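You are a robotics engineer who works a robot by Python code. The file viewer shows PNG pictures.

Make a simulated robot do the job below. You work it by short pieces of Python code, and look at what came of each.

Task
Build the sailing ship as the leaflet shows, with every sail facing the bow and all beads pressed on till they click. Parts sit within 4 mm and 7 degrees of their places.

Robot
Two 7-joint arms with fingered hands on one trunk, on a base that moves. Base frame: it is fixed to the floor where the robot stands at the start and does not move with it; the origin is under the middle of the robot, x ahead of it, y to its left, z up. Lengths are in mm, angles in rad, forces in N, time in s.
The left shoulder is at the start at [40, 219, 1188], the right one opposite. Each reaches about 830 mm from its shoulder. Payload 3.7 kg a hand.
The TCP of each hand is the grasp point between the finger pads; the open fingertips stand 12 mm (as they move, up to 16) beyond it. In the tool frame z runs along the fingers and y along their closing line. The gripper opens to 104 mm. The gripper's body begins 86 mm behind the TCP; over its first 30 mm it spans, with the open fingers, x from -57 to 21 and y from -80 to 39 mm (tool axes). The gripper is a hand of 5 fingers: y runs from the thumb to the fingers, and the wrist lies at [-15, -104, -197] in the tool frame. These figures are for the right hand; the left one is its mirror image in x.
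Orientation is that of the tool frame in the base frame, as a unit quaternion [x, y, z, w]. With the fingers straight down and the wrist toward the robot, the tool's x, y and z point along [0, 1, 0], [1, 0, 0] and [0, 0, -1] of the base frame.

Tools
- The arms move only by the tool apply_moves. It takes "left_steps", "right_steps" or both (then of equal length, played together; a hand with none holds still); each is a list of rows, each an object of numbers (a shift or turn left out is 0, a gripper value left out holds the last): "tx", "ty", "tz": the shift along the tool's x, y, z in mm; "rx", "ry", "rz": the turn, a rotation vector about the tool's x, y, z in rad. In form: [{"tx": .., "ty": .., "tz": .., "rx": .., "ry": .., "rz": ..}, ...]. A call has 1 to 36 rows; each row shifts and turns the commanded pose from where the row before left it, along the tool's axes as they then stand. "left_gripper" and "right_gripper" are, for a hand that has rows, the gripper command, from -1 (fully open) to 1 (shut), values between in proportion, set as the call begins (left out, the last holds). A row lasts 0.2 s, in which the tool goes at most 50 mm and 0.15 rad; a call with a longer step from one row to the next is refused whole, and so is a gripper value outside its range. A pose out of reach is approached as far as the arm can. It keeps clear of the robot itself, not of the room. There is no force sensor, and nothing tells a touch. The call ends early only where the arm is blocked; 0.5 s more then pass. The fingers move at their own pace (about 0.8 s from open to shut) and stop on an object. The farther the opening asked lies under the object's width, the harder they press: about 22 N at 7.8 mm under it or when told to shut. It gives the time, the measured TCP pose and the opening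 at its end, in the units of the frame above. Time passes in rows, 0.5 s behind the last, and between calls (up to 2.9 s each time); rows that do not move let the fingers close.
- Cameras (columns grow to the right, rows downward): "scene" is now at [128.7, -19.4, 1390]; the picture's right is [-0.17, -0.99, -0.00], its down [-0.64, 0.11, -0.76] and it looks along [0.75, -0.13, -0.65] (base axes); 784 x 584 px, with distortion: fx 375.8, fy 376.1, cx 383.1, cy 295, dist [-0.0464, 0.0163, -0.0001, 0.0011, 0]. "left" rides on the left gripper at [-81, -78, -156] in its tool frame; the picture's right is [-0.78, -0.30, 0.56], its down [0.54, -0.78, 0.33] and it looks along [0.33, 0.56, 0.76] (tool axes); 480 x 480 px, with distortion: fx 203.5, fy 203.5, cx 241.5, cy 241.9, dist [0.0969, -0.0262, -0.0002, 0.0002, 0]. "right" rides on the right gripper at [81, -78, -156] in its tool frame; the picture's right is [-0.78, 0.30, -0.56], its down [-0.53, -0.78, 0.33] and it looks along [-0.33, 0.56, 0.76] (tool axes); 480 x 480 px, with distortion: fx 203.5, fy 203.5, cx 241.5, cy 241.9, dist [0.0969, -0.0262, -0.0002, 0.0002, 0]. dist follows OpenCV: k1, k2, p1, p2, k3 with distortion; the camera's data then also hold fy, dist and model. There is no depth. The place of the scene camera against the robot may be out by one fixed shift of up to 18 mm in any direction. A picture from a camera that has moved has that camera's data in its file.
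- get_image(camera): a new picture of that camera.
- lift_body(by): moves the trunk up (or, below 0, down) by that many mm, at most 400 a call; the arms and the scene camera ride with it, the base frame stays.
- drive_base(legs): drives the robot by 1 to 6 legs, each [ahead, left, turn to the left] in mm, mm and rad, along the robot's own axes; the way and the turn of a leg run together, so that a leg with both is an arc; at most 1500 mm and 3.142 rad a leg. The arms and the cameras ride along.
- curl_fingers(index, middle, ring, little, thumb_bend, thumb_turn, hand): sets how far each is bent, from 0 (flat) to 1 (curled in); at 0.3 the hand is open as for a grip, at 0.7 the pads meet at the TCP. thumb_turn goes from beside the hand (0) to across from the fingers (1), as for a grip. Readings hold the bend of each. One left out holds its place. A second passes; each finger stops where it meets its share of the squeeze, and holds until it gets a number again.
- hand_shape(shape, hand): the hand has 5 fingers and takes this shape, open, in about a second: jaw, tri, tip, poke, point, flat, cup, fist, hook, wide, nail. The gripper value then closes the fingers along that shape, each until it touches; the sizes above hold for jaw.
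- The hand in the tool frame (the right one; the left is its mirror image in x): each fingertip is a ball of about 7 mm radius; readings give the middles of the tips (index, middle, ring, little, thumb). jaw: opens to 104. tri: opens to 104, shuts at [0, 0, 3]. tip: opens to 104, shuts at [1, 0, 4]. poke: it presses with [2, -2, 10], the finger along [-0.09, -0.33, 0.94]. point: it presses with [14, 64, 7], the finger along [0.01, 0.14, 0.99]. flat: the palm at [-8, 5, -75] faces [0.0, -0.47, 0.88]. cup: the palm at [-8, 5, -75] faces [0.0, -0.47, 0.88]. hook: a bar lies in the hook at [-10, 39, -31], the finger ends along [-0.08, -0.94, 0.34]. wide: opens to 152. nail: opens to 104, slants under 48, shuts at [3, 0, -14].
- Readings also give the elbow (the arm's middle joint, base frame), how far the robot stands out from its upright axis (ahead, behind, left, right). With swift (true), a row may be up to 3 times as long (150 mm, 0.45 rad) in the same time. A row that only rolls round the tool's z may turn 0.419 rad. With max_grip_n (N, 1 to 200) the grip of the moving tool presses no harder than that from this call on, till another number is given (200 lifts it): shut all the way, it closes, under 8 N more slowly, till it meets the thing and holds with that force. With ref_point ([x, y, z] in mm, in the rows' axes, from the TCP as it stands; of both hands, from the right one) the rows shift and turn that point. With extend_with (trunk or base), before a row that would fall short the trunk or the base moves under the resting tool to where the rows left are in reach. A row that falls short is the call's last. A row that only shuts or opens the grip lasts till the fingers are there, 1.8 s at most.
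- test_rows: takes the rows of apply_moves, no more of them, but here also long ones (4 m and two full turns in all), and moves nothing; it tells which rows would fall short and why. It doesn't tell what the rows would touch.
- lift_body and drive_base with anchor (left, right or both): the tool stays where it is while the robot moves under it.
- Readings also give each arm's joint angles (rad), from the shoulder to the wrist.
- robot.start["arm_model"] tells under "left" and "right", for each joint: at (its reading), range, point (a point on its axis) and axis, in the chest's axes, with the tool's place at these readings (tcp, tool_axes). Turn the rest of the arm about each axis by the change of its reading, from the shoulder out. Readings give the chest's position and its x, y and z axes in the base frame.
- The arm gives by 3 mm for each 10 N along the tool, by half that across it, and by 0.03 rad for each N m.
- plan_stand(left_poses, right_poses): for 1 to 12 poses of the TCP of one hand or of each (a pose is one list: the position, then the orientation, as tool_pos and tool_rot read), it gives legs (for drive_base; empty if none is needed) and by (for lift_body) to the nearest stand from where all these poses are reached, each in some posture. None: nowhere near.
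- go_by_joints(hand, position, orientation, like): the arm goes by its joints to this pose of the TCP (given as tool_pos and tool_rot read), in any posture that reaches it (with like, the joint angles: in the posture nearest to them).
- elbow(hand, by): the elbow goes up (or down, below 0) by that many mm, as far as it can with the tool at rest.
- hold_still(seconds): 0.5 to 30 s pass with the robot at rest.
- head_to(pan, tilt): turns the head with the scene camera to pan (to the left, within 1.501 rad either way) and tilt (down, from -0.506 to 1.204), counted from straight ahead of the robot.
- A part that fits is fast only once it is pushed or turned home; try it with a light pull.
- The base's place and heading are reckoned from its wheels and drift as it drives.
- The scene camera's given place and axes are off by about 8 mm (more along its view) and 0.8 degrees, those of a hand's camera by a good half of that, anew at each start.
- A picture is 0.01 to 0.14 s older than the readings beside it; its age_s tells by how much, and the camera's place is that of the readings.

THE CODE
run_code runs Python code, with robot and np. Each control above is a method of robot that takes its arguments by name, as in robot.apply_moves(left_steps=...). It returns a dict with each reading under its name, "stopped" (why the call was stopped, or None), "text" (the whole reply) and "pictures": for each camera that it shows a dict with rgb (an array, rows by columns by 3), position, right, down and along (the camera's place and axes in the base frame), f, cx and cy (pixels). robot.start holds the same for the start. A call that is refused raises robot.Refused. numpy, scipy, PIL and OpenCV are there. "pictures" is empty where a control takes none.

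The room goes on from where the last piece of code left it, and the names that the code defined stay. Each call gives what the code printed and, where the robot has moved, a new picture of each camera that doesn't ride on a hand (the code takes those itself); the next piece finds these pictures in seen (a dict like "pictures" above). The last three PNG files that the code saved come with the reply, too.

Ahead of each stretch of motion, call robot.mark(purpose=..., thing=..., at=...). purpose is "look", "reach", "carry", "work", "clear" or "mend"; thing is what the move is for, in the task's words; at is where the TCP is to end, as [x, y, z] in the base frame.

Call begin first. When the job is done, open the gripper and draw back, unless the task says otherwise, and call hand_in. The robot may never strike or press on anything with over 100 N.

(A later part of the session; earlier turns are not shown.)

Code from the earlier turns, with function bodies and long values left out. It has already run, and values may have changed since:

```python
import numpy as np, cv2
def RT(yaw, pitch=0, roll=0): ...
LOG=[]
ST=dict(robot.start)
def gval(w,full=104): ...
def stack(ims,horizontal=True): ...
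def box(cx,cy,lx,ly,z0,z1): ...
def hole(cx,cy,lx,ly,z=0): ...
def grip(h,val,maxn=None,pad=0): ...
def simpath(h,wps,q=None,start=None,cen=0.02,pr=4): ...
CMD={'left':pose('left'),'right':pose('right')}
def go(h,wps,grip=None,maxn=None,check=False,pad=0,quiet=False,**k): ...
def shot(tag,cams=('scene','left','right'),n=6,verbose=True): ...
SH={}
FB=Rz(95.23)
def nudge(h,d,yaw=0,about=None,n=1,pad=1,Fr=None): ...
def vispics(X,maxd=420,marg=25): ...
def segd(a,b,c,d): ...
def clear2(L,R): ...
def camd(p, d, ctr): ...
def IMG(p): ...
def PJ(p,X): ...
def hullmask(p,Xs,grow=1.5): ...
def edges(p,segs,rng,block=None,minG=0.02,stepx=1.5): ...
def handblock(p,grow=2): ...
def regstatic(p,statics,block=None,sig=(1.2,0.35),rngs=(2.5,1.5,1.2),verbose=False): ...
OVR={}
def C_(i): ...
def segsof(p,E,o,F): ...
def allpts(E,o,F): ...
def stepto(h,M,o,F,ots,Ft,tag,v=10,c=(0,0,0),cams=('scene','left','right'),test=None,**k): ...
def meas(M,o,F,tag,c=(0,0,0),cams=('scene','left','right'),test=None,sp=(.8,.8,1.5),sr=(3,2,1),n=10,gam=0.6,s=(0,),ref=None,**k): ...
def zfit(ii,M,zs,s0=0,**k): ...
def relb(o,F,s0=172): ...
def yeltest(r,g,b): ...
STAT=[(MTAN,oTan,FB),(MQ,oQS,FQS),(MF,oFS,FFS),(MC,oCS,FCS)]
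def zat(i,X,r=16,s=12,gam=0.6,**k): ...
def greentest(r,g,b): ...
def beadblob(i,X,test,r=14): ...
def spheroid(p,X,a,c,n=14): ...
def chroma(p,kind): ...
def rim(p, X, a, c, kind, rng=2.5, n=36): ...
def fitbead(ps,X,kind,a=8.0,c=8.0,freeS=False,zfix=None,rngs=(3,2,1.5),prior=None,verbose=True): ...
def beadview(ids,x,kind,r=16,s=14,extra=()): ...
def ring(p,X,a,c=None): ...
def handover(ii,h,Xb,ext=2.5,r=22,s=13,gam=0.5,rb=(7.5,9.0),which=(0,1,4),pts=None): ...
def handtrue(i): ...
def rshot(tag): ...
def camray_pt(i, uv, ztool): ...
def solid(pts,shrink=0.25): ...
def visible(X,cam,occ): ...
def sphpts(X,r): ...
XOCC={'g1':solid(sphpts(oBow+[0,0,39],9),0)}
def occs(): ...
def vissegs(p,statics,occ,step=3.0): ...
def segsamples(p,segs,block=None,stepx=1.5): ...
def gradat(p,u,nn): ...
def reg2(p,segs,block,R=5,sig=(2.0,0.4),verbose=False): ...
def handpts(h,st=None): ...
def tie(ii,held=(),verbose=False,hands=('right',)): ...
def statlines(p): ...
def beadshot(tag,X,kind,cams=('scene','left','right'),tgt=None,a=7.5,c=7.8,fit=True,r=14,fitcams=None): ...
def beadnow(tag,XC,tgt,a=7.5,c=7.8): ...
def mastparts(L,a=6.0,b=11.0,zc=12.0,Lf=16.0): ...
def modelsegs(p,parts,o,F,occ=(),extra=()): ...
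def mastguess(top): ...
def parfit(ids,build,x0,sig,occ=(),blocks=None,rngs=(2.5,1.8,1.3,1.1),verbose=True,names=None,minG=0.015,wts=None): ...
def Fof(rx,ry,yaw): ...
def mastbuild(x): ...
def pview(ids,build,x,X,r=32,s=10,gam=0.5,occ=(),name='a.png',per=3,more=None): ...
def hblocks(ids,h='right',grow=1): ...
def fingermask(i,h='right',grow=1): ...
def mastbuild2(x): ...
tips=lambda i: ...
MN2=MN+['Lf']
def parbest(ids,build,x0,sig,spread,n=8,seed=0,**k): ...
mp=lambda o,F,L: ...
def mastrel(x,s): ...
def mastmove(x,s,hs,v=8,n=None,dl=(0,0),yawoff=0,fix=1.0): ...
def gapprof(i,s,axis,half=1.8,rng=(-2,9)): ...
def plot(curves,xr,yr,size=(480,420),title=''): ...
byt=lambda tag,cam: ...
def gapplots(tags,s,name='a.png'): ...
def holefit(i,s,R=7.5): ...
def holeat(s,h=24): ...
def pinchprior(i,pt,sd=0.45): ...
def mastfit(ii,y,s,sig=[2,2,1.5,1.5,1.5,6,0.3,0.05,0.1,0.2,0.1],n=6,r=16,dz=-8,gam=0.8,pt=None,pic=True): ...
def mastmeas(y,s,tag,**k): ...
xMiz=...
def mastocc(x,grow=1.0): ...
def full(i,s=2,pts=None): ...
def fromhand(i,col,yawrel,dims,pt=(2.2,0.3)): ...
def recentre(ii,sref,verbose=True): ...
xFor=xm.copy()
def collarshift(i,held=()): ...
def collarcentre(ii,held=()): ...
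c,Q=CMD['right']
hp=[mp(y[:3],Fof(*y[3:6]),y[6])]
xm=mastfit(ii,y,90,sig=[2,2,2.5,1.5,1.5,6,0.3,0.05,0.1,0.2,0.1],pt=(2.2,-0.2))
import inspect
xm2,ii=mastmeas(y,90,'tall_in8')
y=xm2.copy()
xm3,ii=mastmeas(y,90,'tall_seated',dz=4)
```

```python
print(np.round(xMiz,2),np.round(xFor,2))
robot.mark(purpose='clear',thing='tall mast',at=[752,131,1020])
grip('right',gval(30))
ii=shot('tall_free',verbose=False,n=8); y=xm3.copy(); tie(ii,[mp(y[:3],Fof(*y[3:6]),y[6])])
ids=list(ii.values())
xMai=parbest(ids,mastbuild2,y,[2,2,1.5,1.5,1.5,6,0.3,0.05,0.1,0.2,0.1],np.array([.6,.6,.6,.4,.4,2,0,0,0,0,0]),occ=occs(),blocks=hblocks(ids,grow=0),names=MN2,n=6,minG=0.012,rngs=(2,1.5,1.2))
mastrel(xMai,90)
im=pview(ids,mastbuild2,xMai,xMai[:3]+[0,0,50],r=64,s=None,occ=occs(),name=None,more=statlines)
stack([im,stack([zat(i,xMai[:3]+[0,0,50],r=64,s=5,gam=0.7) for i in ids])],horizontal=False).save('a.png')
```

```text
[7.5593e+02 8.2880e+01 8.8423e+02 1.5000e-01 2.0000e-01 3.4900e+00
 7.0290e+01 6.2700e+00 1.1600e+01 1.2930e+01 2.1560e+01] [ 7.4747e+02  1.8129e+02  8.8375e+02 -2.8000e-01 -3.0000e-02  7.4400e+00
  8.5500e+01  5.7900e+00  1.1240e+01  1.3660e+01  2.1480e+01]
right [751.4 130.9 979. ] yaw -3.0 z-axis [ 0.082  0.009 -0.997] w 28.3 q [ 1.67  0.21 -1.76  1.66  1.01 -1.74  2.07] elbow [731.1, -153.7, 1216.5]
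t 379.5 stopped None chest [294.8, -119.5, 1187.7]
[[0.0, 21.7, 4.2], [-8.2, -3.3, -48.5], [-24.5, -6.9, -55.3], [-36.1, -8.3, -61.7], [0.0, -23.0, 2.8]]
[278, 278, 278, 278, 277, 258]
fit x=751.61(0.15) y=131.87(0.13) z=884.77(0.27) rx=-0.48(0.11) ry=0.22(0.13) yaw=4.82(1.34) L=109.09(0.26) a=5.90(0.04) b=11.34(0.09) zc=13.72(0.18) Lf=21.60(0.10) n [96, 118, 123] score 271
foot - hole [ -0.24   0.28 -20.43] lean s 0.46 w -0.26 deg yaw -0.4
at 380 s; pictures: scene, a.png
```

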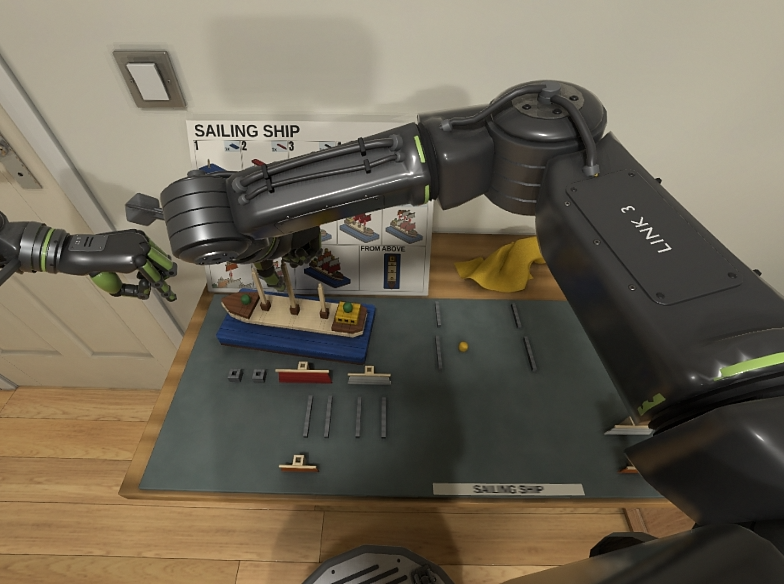

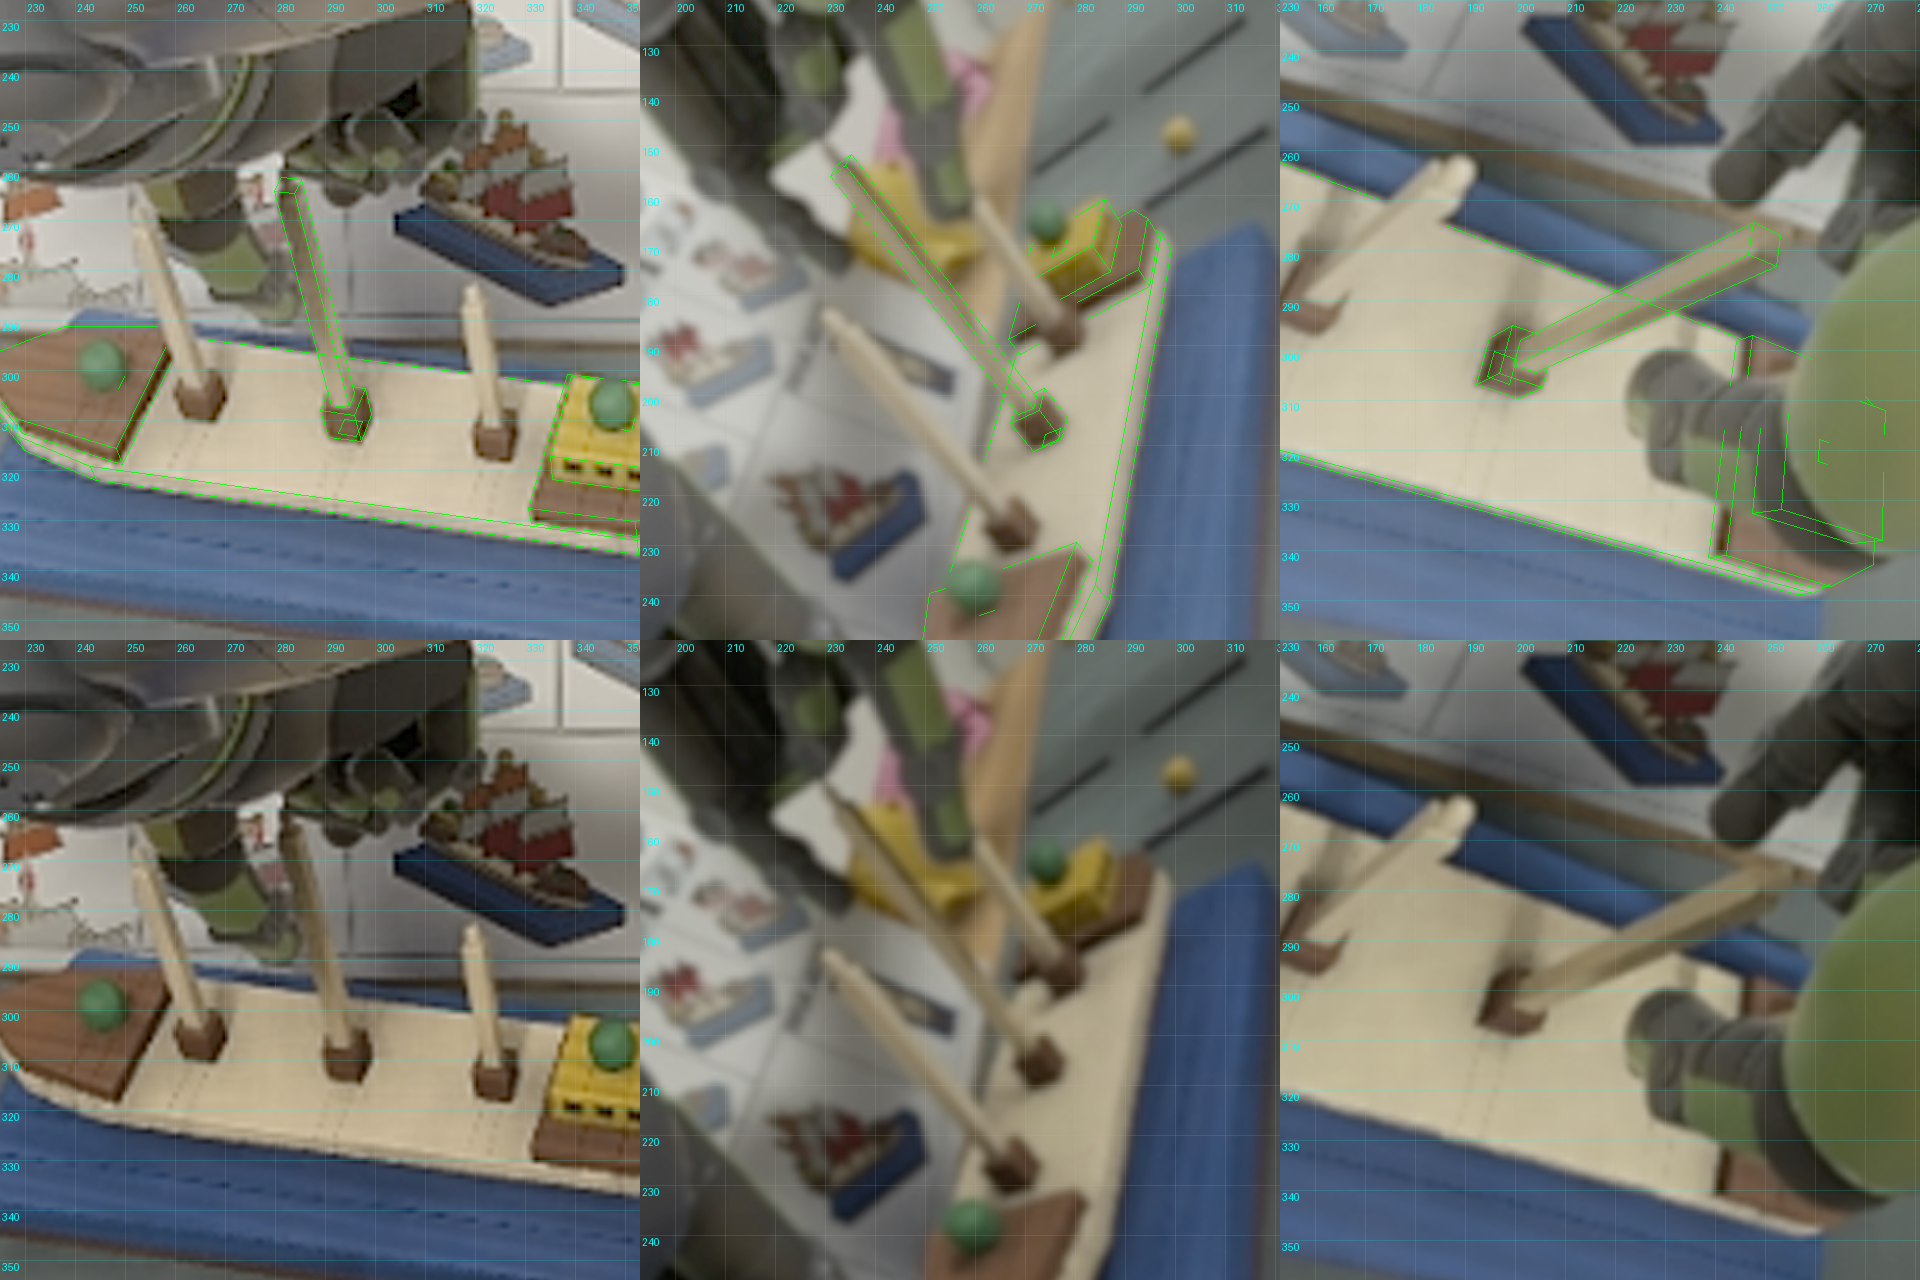

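```python
XOCC['mai1'],XOCC['mai2']=mastocc(xMai)
ids=list(ii.values())
for nm,x0,s in (('miz',xMiz,40),('mai',xMai,90),('for',xFor,140)):
    oc=[solid(allpts(*s_)) for s_ in STAT]+[v for k,v in XOCC.items() if not k.startswith(nm)]
    y=x0.copy(); y[7:11]=[5.9,11.3,13.6,21.6]
    for sub in (ids,ids[:1],ids[:2]):
        x=parbest(sub,mastbuild2,y,[.3,.3,1.5,.5,.5,2,1.0,0.01,0.01,0.01,0.01],np.array([.2,.2,.6,.2,.2,1,0,0,0,0,0]),occ=oc,blocks=hblocks(sub,grow=0),names=MN2,n=4,minG=0.012,rngs=(2,1.5,1.2),verbose=False)
        print(nm,len(sub),np.round(x[:7],2))
stack([zat(ii['scene'],holeat(90)+[0,0,5],r=48,s=16,gam=0.7)]).save('a.png')
```

```text
miz 3 [ 7.5572e+02  8.2210e+01  8.8464e+02 -8.1000e-01  9.5000e-01  4.6000e-01
  6.9170e+01]
miz 1 [ 7.5593e+02  8.2350e+01  8.8408e+02 -3.2000e-01 -9.0000e-02  3.0100e+00
  7.0160e+01]
miz 2 [ 7.5569e+02  8.2180e+01  8.8490e+02 -5.6000e-01  4.5000e-01 -1.0000e-02
  6.9440e+01]
mai 3 [ 7.5159e+02  1.3191e+02  8.8496e+02 -4.6000e-01  2.3000e-01  5.0100e+00
  1.0885e+02]
mai 1 [ 7.5158e+02  1.3177e+02  8.8404e+02 -7.4000e-01  4.9000e-01  4.2300e+00
  1.0966e+02]
mai 2 [ 7.5177e+02  1.3178e+02  8.8533e+02 -6.7000e-01  2.8000e-01  3.7700e+00
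  1.0832e+02]
for 3 [ 7.4703e+02  1.8155e+02  8.8439e+02 -2.5000e-01  4.2000e-01  3.7800e+00
  8.5420e+01]
for 1 [ 7.4729e+02  1.8141e+02  8.8436e+02 -3.3000e-01 -6.3000e-01  5.4700e+00
  8.4390e+01]
for 2 [ 7.4750e+02  1.8159e+02  8.8425e+02 -6.8000e-01 -0.0000e+00  3.1200e+00
  8.5730e+01]
at 380 s; pictures: a.png
```

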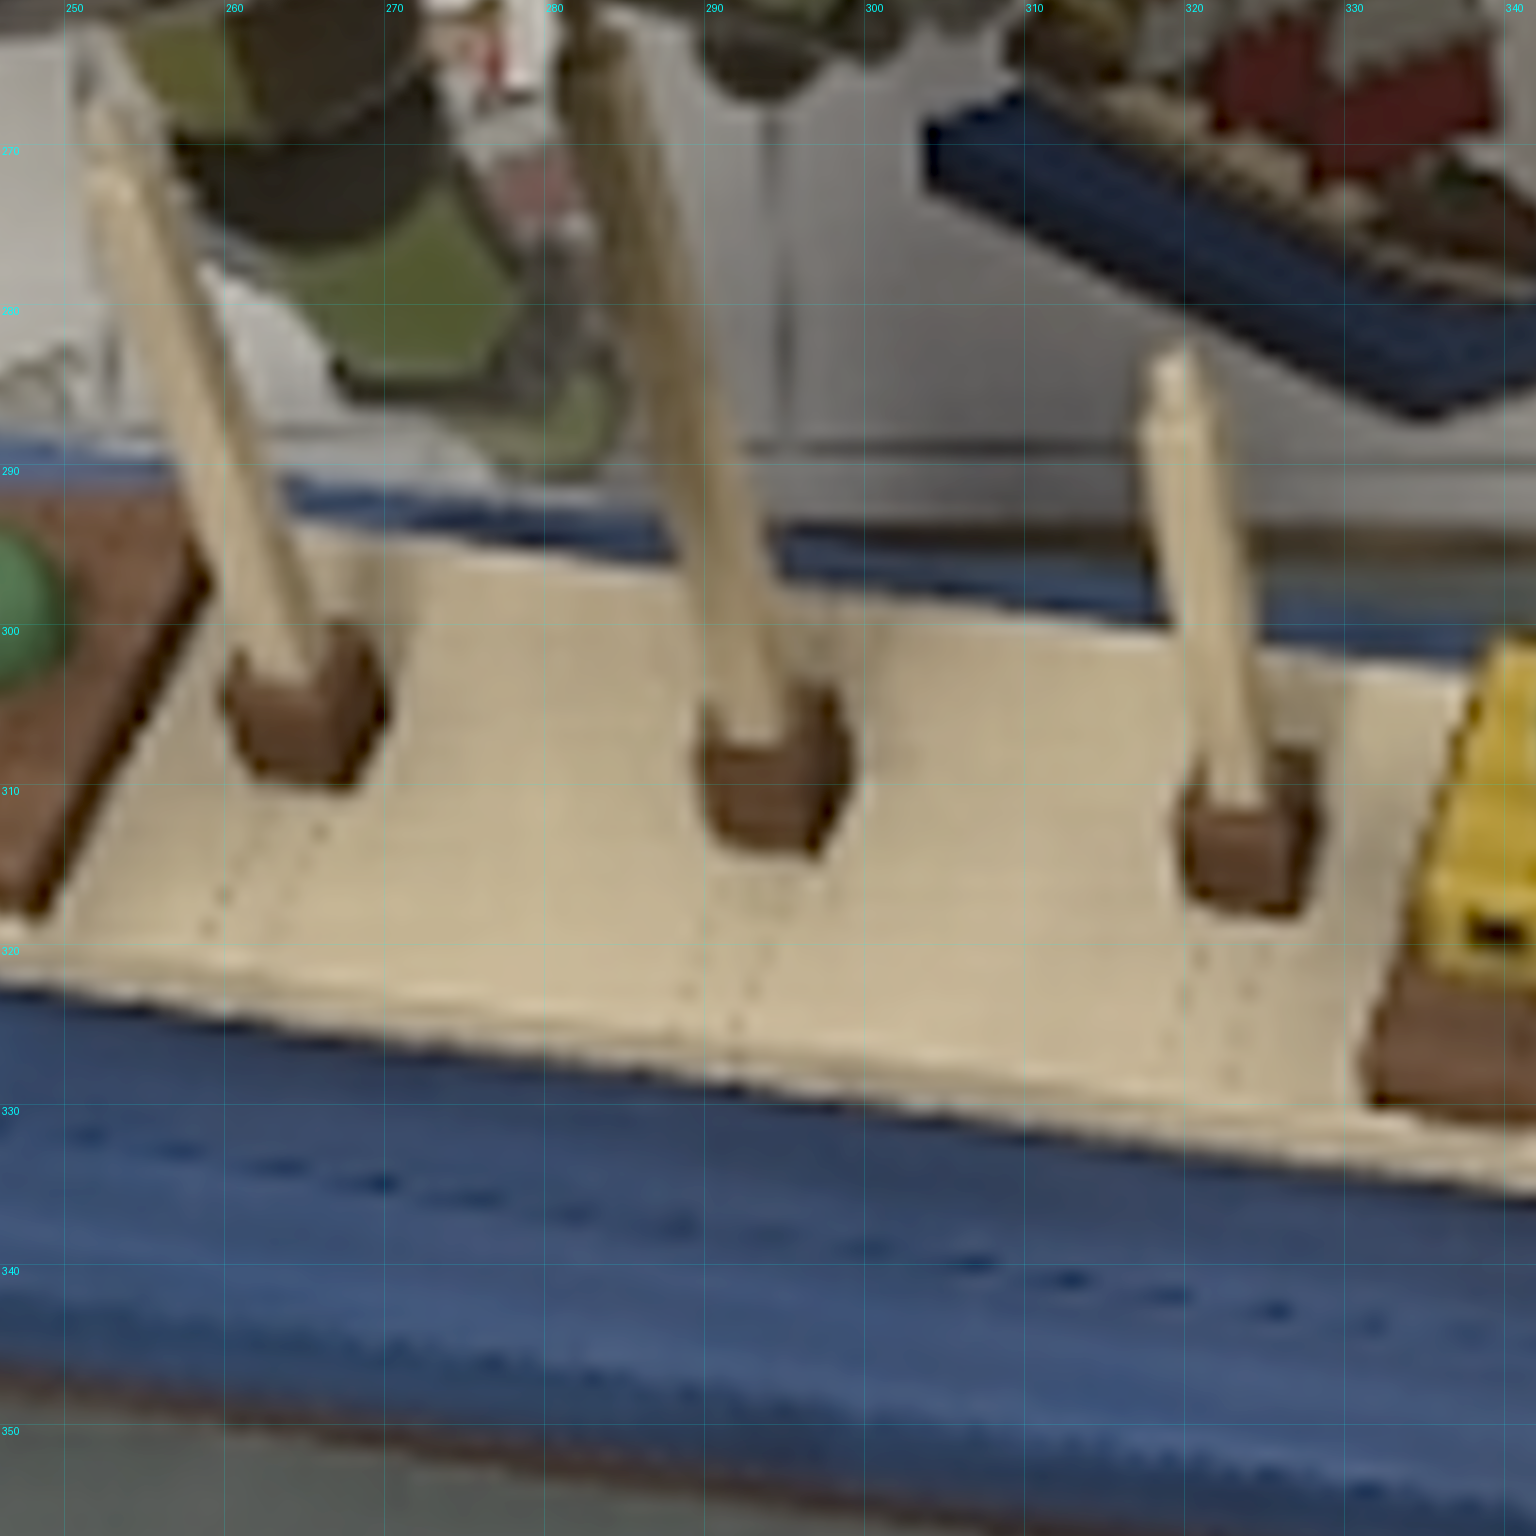

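```python
print(SH)
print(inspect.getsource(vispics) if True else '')
L=vispics(np.array(SH['red1']),maxd=330); print(L)
```

```text
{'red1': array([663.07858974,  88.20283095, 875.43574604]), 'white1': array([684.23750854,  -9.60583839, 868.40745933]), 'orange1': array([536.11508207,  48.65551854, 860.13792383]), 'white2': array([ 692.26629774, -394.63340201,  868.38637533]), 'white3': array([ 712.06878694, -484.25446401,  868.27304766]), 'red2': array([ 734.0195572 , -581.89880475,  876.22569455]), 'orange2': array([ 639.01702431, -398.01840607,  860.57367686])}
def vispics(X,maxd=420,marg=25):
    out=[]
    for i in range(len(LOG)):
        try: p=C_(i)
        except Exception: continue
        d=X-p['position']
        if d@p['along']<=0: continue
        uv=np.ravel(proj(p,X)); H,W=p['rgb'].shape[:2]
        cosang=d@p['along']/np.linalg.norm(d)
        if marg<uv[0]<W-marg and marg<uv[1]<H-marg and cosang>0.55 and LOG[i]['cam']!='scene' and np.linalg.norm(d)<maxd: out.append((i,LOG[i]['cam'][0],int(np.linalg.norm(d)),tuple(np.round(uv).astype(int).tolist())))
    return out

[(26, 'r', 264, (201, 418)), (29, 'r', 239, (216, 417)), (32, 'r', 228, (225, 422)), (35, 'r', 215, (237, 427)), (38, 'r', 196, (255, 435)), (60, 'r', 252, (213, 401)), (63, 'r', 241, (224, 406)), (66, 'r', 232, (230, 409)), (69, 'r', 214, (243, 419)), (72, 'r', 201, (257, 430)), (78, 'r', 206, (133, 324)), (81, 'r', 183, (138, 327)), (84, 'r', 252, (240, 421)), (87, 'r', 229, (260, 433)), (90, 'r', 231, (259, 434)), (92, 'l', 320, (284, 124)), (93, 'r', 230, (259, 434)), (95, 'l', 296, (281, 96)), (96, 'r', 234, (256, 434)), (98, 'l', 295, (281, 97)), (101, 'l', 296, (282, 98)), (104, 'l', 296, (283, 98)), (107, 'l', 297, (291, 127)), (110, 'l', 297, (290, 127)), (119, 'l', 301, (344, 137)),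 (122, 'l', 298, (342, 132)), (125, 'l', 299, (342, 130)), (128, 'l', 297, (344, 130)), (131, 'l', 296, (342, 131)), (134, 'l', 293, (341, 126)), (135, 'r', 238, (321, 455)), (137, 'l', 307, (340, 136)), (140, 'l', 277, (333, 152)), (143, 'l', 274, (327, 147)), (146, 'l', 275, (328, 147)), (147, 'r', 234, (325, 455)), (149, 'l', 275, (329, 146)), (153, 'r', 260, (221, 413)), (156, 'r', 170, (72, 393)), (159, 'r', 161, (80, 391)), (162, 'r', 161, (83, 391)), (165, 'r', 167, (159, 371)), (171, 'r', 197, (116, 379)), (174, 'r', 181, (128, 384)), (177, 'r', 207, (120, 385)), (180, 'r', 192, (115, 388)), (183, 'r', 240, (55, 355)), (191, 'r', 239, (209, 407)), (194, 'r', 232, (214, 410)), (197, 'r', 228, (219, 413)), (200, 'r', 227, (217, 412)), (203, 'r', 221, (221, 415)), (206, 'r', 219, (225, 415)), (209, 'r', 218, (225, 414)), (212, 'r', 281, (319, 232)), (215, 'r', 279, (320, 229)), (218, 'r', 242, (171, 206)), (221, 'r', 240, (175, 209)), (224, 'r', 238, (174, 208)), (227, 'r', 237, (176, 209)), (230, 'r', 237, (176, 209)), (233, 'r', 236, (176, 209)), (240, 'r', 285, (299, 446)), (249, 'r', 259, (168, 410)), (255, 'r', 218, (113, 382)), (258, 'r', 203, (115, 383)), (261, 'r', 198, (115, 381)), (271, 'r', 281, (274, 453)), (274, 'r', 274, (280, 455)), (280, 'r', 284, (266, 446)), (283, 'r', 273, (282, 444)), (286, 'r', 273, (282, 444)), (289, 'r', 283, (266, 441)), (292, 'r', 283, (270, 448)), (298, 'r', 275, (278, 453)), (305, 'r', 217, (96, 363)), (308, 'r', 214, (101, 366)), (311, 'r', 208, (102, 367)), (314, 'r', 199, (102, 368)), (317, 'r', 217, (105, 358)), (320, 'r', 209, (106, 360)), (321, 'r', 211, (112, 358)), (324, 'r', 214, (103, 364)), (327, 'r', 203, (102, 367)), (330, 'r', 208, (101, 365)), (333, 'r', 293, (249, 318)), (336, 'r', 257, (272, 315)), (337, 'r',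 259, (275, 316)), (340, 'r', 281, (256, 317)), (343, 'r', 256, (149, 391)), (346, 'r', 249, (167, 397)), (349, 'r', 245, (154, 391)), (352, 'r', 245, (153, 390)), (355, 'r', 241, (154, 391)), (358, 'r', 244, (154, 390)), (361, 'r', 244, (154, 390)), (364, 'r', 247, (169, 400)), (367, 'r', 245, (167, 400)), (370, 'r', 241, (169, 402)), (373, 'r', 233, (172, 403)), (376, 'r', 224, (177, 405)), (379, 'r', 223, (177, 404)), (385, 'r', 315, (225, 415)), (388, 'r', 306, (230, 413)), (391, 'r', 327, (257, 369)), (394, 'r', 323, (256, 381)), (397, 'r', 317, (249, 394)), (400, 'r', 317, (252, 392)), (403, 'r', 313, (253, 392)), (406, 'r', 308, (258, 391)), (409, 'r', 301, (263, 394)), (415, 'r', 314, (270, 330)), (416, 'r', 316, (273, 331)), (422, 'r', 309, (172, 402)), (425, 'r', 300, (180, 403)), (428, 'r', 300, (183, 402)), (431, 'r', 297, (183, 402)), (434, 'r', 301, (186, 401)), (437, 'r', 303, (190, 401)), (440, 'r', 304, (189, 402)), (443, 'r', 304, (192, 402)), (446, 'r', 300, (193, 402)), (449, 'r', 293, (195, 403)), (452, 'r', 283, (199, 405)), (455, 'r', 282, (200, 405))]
at 380 s; pictures: none, as the robot has not moved
```

```python
X=SH['red1']+[0,0,-15]
ims=[zat(i,X,r=r,s=s,gam=0.7) for i,r,s in ((81,64,5),(165,64,5),(224,53,6),(336,40,8),(159,64,5),(ii['scene'],32,10))]
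stack([stack(ims[:3]),stack(ims[3:])],horizontal=False).save('a.png')
print([ (i,LOG[i].get('tag')) for i in (81,165,224,336,159)])
print(vispics(SH['white1'],maxd=215)); print(vispics(SH['orange1'],maxd=300)); print(vispics(SH['red2'],maxd=300)); print(vispics(SH['white2'],maxd=300))
```

```text
[(81, 'blkpress3'), (165, 'sp3'), (224, 'q50'), (336, 'ms_down'), (159, 'sp1')]
[(156, 'r', 210, (219, 412)), (159, 'r', 203, (229, 411)), (162, 'r', 203, (231, 411)), (221, 'r', 211, (131, 301)), (224, 'r', 208, (132, 301)), (227, 'r', 208, (133, 302)), (230, 'r', 208, (132, 302)), (233, 'r', 208, (131, 303)), (252, 'r', 160, (135, 327))]
[(212, 'r', 284, (341, 347)), (215, 'r', 281, (342, 346))]
[(42, 'r', 237, (223, 369)), (44, 'r', 181, (275, 389)), (45, 'r', 178, (280, 387)), (47, 'r', 177, (280, 384)), (49, 'r', 186, (269, 384)), (51, 'r', 205, (224, 368)), (53, 'r', 157, (275, 379)), (55, 'r', 167, (260, 374)), (57, 'r', 167, (261, 373)), (235, 'r', 240, (335, 419)), (237, 'r', 242, (342, 426)), (299, 'r', 238, (280, 243)), (300, 'r', 217, (290, 239)), (301, 'r', 219, (293, 238)), (302, 'r', 233, (275, 245)), (380, 'r', 259, (148, 268)), (381, 'r', 228, (154, 261)), (382, 'r', 258, (150, 268))]
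[(13, 'r', 260, (199, 194)), (15, 'r', 217, (226, 159)), (17, 'r', 217, (225, 160)), (19, 'r', 217, (226, 159)), (21, 'r', 224, (233, 158)), (23, 'r', 248, (217, 177)), (299, 'r', 291, (186, 101)), (300, 'r', 275, (184, 81)), (301, 'r', 275, (188, 80)), (302, 'r', 288, (178, 101))]
at 380 s; pictures: a.png
```

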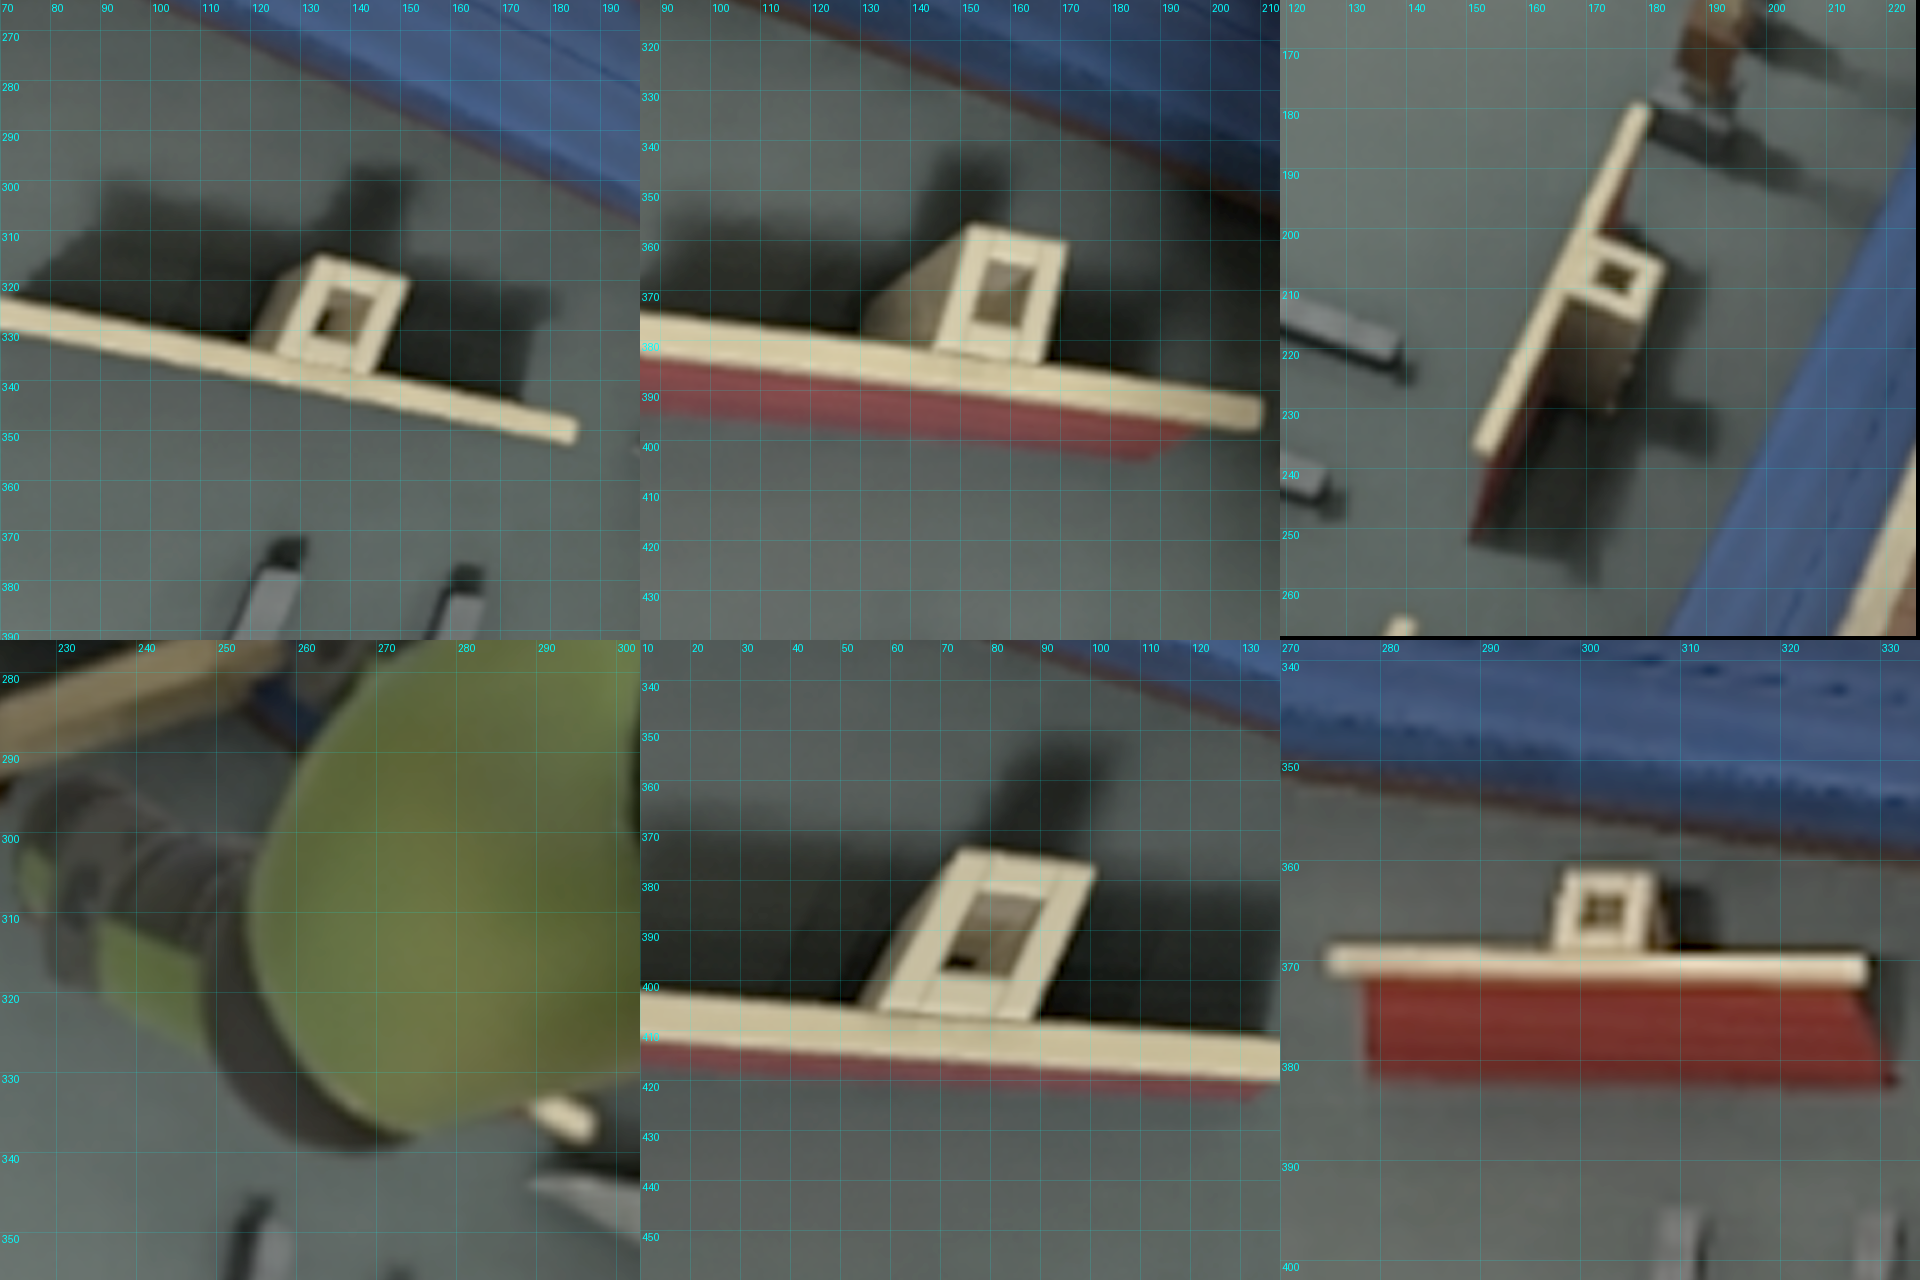

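```python
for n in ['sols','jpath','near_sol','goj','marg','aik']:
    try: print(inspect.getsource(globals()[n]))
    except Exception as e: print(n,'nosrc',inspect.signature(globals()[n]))
print('red1'); q=simpath('right',[(np.array([752,131,1030.]),RT(0)),(np.array([680,100,1000.]),RT(60)),(SH['red1']+[0,0,50],RT(102.5)),(SH['red1']+[0,0,-5],RT(102.5))],pr=3)
print('red2'); q=simpath('right',[(np.array([752,131,1030.]),RT(0)),(np.array([835,-290,1000.]),RT(40)),(SH['red2']+[0,0,50],RT(102.5)),(SH['red2']+[0,0,-5],RT(102.5))],pr=6)
print('red2 neg'); q=simpath('right',[(np.array([752,131,1030.]),RT(0)),(np.array([835,-290,1000.]),RT(-40)),(SH['red2']+[0,0,50],RT(-77.5)),(SH['red2']+[0,0,-5],RT(-77.5))],pr=6)
print('red2 12'); q=simpath('right',[(np.array([752,131,1030.]),RT(0)),(np.array([835,-290,1000.]),RT(0)),(SH['red2']+[0,0,50],RT(12.5)),(SH['red2']+[0,0,-5],RT(12.5))],pr=6)
```

```text
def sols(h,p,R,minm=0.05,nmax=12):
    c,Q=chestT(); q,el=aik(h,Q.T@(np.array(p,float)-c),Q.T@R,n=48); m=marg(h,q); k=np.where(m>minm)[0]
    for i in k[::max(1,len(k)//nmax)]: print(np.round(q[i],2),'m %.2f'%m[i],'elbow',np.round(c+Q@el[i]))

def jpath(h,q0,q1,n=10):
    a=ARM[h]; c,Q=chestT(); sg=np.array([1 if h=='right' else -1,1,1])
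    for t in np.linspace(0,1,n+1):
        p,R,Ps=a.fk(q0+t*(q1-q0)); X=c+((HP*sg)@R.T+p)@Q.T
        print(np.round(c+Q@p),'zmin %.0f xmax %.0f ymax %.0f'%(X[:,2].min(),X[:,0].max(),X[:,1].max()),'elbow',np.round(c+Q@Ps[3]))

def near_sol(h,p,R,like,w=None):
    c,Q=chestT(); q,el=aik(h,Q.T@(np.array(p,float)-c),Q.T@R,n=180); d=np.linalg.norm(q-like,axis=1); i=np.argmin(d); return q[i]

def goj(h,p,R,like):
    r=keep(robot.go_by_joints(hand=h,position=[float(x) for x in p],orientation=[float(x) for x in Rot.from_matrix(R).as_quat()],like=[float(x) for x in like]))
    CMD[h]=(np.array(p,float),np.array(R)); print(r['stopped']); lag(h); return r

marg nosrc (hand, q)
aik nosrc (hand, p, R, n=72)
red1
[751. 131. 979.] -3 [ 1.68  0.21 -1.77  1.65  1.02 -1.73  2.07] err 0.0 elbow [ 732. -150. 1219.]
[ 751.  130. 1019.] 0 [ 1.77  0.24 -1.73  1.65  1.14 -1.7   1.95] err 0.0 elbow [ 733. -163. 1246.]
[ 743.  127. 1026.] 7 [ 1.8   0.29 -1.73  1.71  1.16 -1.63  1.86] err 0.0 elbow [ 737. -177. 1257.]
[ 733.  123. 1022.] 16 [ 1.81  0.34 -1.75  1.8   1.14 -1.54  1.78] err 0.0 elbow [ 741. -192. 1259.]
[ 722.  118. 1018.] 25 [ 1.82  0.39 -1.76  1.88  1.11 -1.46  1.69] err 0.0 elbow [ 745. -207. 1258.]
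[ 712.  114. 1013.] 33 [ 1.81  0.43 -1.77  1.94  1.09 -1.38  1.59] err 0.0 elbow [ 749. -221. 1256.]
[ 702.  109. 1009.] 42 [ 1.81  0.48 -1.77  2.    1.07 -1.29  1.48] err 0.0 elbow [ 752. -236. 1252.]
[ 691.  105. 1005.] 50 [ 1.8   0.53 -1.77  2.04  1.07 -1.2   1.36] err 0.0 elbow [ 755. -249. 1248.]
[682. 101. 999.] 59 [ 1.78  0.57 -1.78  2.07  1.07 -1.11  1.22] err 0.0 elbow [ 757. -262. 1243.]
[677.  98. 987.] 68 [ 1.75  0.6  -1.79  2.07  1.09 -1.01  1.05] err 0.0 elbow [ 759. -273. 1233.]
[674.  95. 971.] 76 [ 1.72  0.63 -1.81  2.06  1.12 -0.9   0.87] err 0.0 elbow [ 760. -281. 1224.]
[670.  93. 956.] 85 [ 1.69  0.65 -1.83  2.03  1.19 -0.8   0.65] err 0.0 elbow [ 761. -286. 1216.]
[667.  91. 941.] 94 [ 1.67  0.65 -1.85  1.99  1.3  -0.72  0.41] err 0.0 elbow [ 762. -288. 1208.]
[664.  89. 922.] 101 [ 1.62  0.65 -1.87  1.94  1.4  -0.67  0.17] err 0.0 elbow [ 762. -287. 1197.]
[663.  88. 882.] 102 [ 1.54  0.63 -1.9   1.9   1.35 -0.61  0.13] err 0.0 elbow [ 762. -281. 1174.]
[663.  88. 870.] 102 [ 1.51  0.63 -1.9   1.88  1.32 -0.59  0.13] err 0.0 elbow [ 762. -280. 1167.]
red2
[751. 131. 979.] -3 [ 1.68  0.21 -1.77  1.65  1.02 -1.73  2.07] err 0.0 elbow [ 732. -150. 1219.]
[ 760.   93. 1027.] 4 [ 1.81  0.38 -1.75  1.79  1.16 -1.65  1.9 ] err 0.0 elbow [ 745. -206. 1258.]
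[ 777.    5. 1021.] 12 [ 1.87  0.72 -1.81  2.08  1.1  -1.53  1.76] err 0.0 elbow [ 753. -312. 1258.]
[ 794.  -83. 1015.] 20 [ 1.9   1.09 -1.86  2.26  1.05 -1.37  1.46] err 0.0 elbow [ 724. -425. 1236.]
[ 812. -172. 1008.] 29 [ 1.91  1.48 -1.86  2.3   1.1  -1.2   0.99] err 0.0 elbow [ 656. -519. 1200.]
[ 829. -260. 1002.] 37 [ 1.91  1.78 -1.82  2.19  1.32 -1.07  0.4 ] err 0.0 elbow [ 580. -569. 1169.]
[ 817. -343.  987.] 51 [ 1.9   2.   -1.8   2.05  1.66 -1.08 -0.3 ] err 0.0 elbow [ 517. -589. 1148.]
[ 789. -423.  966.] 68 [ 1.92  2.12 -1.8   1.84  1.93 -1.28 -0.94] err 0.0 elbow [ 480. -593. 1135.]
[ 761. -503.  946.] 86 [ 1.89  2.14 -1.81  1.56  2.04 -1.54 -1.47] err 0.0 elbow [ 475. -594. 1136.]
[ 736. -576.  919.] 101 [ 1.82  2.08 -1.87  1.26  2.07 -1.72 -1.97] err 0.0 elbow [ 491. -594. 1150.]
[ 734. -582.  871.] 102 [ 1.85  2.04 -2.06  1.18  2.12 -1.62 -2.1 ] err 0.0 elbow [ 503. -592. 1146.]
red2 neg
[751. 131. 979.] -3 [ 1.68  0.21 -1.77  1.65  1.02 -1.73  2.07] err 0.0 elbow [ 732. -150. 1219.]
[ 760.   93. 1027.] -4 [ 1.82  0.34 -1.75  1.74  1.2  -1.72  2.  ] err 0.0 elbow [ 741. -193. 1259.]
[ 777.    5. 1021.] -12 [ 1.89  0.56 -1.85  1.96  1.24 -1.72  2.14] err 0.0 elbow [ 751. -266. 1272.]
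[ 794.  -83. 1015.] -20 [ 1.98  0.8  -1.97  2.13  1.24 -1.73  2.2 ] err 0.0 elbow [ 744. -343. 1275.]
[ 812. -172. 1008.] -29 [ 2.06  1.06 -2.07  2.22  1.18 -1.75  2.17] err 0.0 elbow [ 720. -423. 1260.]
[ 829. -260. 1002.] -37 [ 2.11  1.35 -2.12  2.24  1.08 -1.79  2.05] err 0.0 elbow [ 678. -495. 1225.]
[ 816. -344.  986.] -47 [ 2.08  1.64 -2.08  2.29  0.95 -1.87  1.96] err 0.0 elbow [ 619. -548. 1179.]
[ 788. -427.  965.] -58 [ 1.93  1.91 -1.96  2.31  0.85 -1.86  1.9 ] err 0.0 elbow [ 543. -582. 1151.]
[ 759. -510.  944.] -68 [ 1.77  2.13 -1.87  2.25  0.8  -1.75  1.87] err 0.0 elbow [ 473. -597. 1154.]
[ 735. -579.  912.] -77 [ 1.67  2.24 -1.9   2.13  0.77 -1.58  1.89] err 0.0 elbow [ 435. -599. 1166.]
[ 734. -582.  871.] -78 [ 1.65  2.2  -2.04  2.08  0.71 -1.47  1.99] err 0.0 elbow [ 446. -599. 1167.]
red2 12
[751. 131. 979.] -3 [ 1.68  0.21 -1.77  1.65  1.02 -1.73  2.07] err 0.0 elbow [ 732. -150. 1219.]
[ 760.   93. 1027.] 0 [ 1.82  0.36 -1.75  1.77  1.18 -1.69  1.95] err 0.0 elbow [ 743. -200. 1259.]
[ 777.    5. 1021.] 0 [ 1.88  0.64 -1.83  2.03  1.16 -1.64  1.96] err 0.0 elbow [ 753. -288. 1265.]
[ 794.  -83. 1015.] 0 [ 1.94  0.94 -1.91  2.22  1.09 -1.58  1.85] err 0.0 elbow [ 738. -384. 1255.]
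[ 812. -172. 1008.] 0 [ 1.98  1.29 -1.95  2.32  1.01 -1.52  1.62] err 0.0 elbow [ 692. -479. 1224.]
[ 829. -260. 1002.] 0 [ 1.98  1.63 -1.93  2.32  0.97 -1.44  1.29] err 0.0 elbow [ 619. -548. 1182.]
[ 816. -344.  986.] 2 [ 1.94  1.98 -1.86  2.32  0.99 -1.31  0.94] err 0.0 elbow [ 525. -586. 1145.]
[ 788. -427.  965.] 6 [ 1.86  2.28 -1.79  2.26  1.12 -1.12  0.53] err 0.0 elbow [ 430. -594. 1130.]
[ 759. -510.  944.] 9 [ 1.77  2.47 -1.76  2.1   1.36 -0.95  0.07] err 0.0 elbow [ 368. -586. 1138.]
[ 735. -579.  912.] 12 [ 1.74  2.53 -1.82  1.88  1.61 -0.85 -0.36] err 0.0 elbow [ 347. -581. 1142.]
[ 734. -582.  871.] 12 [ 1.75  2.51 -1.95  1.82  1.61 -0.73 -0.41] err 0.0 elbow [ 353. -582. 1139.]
at 380 s; pictures: none, as the robot has not moved
```

```python
SN=['x','y','z','rx','ry','yaw','H','Ly','Lc','a','t','th','yc','Hc','hole']
def sailparts(H,Ly,Lc,a=13.4,t=3,th=3,yc=8,Hc=None,hl=7.2):
    Hc=H-1 if Hc is None else Hc
    return [box(0,0,a,a,-H,0),box(0,a/2+t/2,Ly,t,-th,0),box(0,yc,Lc,1.2,-Hc,-th)],[hole(0,0,hl,hl,0.02)]
def sailbuild(x):
    P,E=sailparts(*x[6:15]); return P,E,np.array(x[:3]),Fof(*x[3:6])
x0=np.r_[SH['red1'],0,0,102.5,38.3,80,76,13.4,3,3,8,36,7.2]
ids=[81,165,224,159,ii['scene']]
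for i in ids: print(i,i in OVR)
for sub in ([224],[165],[81],[ii['scene']]):
    x=parbest(sub,sailbuild,x0,[2,2,0.3,.01,.01,2,.1,2,3,.5,.5,.5,1,3,.5],np.array([.6,.6,0,0,0,1]+[0]*9),names=SN,n=4,minG=0.012)
x=parbest(ids,sailbuild,x0,[2,2,1,.01,.01,2,1,2,3,.5,.5,.5,1,3,.5],np.array([.6,.6,0,0,0,1]+[0]*9),names=SN,n=4,minG=0.012)
pview(ids+[ii['left']],sailbuild,x,x[:3]+[0,0,-12],r=[64,64,53,64,32,40],s=None,gam=0.7)
```

```text
81 False
165 False
224 True
159 False
453 True
[212, 212, 212, 212]
fit x=664.20(0.10) y=88.62(0.23) z=875.43(0.30) rx=-0.00(0.01) ry=0.00(0.01) yaw=102.65(0.12) H=38.33(0.10) Ly=78.82(0.58) Lc=73.97(2.25) a=13.33(0.13) t=3.31(0.12) th=3.17(0.45) yc=9.77(0.11) Hc=28.00(1.31) hole=6.16(0.39) n [239] score 211
[415, 402, 402, 402]
fit x=663.33(0.11) y=88.42(0.10) z=875.55(0.30) rx=0.00(0.01) ry=0.00(0.01) yaw=102.49(0.06) H=38.35(0.10) Ly=80.18(0.24) Lc=79.34(0.26) a=13.24(0.07) t=3.61(0.07) th=0.51(0.28) yc=7.76(0.08) Hc=37.24(0.57) hole=6.49(0.15) n [506] score 442
[287, 287, 287, 287]
fit x=663.68(0.06) y=88.38(0.08) z=875.49(0.30) rx=0.00(0.01) ry=0.00(0.01) yaw=102.46(0.09) H=38.33(0.10) Ly=79.86(0.27) Lc=76.00(3.00) a=13.25(0.09) t=3.34(0.07) th=2.92(0.50) yc=8.00(1.00) Hc=36.00(3.00) hole=6.29(0.20) n [324] score 287
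[183, 183, 183, 182]
fit x=664.39(0.21) y=86.44(0.19) z=875.44(0.30) rx=0.00(0.01) ry=-0.00(0.01) yaw=103.22(0.23) H=38.30(0.10) Ly=79.92(0.59) Lc=77.67(0.67) a=13.21(0.23) t=3.70(0.25) th=1.51(0.36) yc=10.31(0.28) Hc=32.99(0.58) hole=6.71(0.45) n [235] score 193
[1299, 1297, 1296, 1292]
fit x=663.92(0.04) y=87.98(0.04) z=873.26(0.16) rx=0.01(0.01) ry=-0.00(0.01) yaw=102.47(0.04) H=40.36(0.52) Ly=80.89(0.15) Lc=80.34(0.18) a=13.46(0.04) t=3.41(0.04) th=1.44(0.24) yc=8.38(0.07) Hc=34.08(0.42) hole=6.53(0.09) n [325, 456, 154, 506, 202] score 1334
at 380 s; pictures: a.png
```

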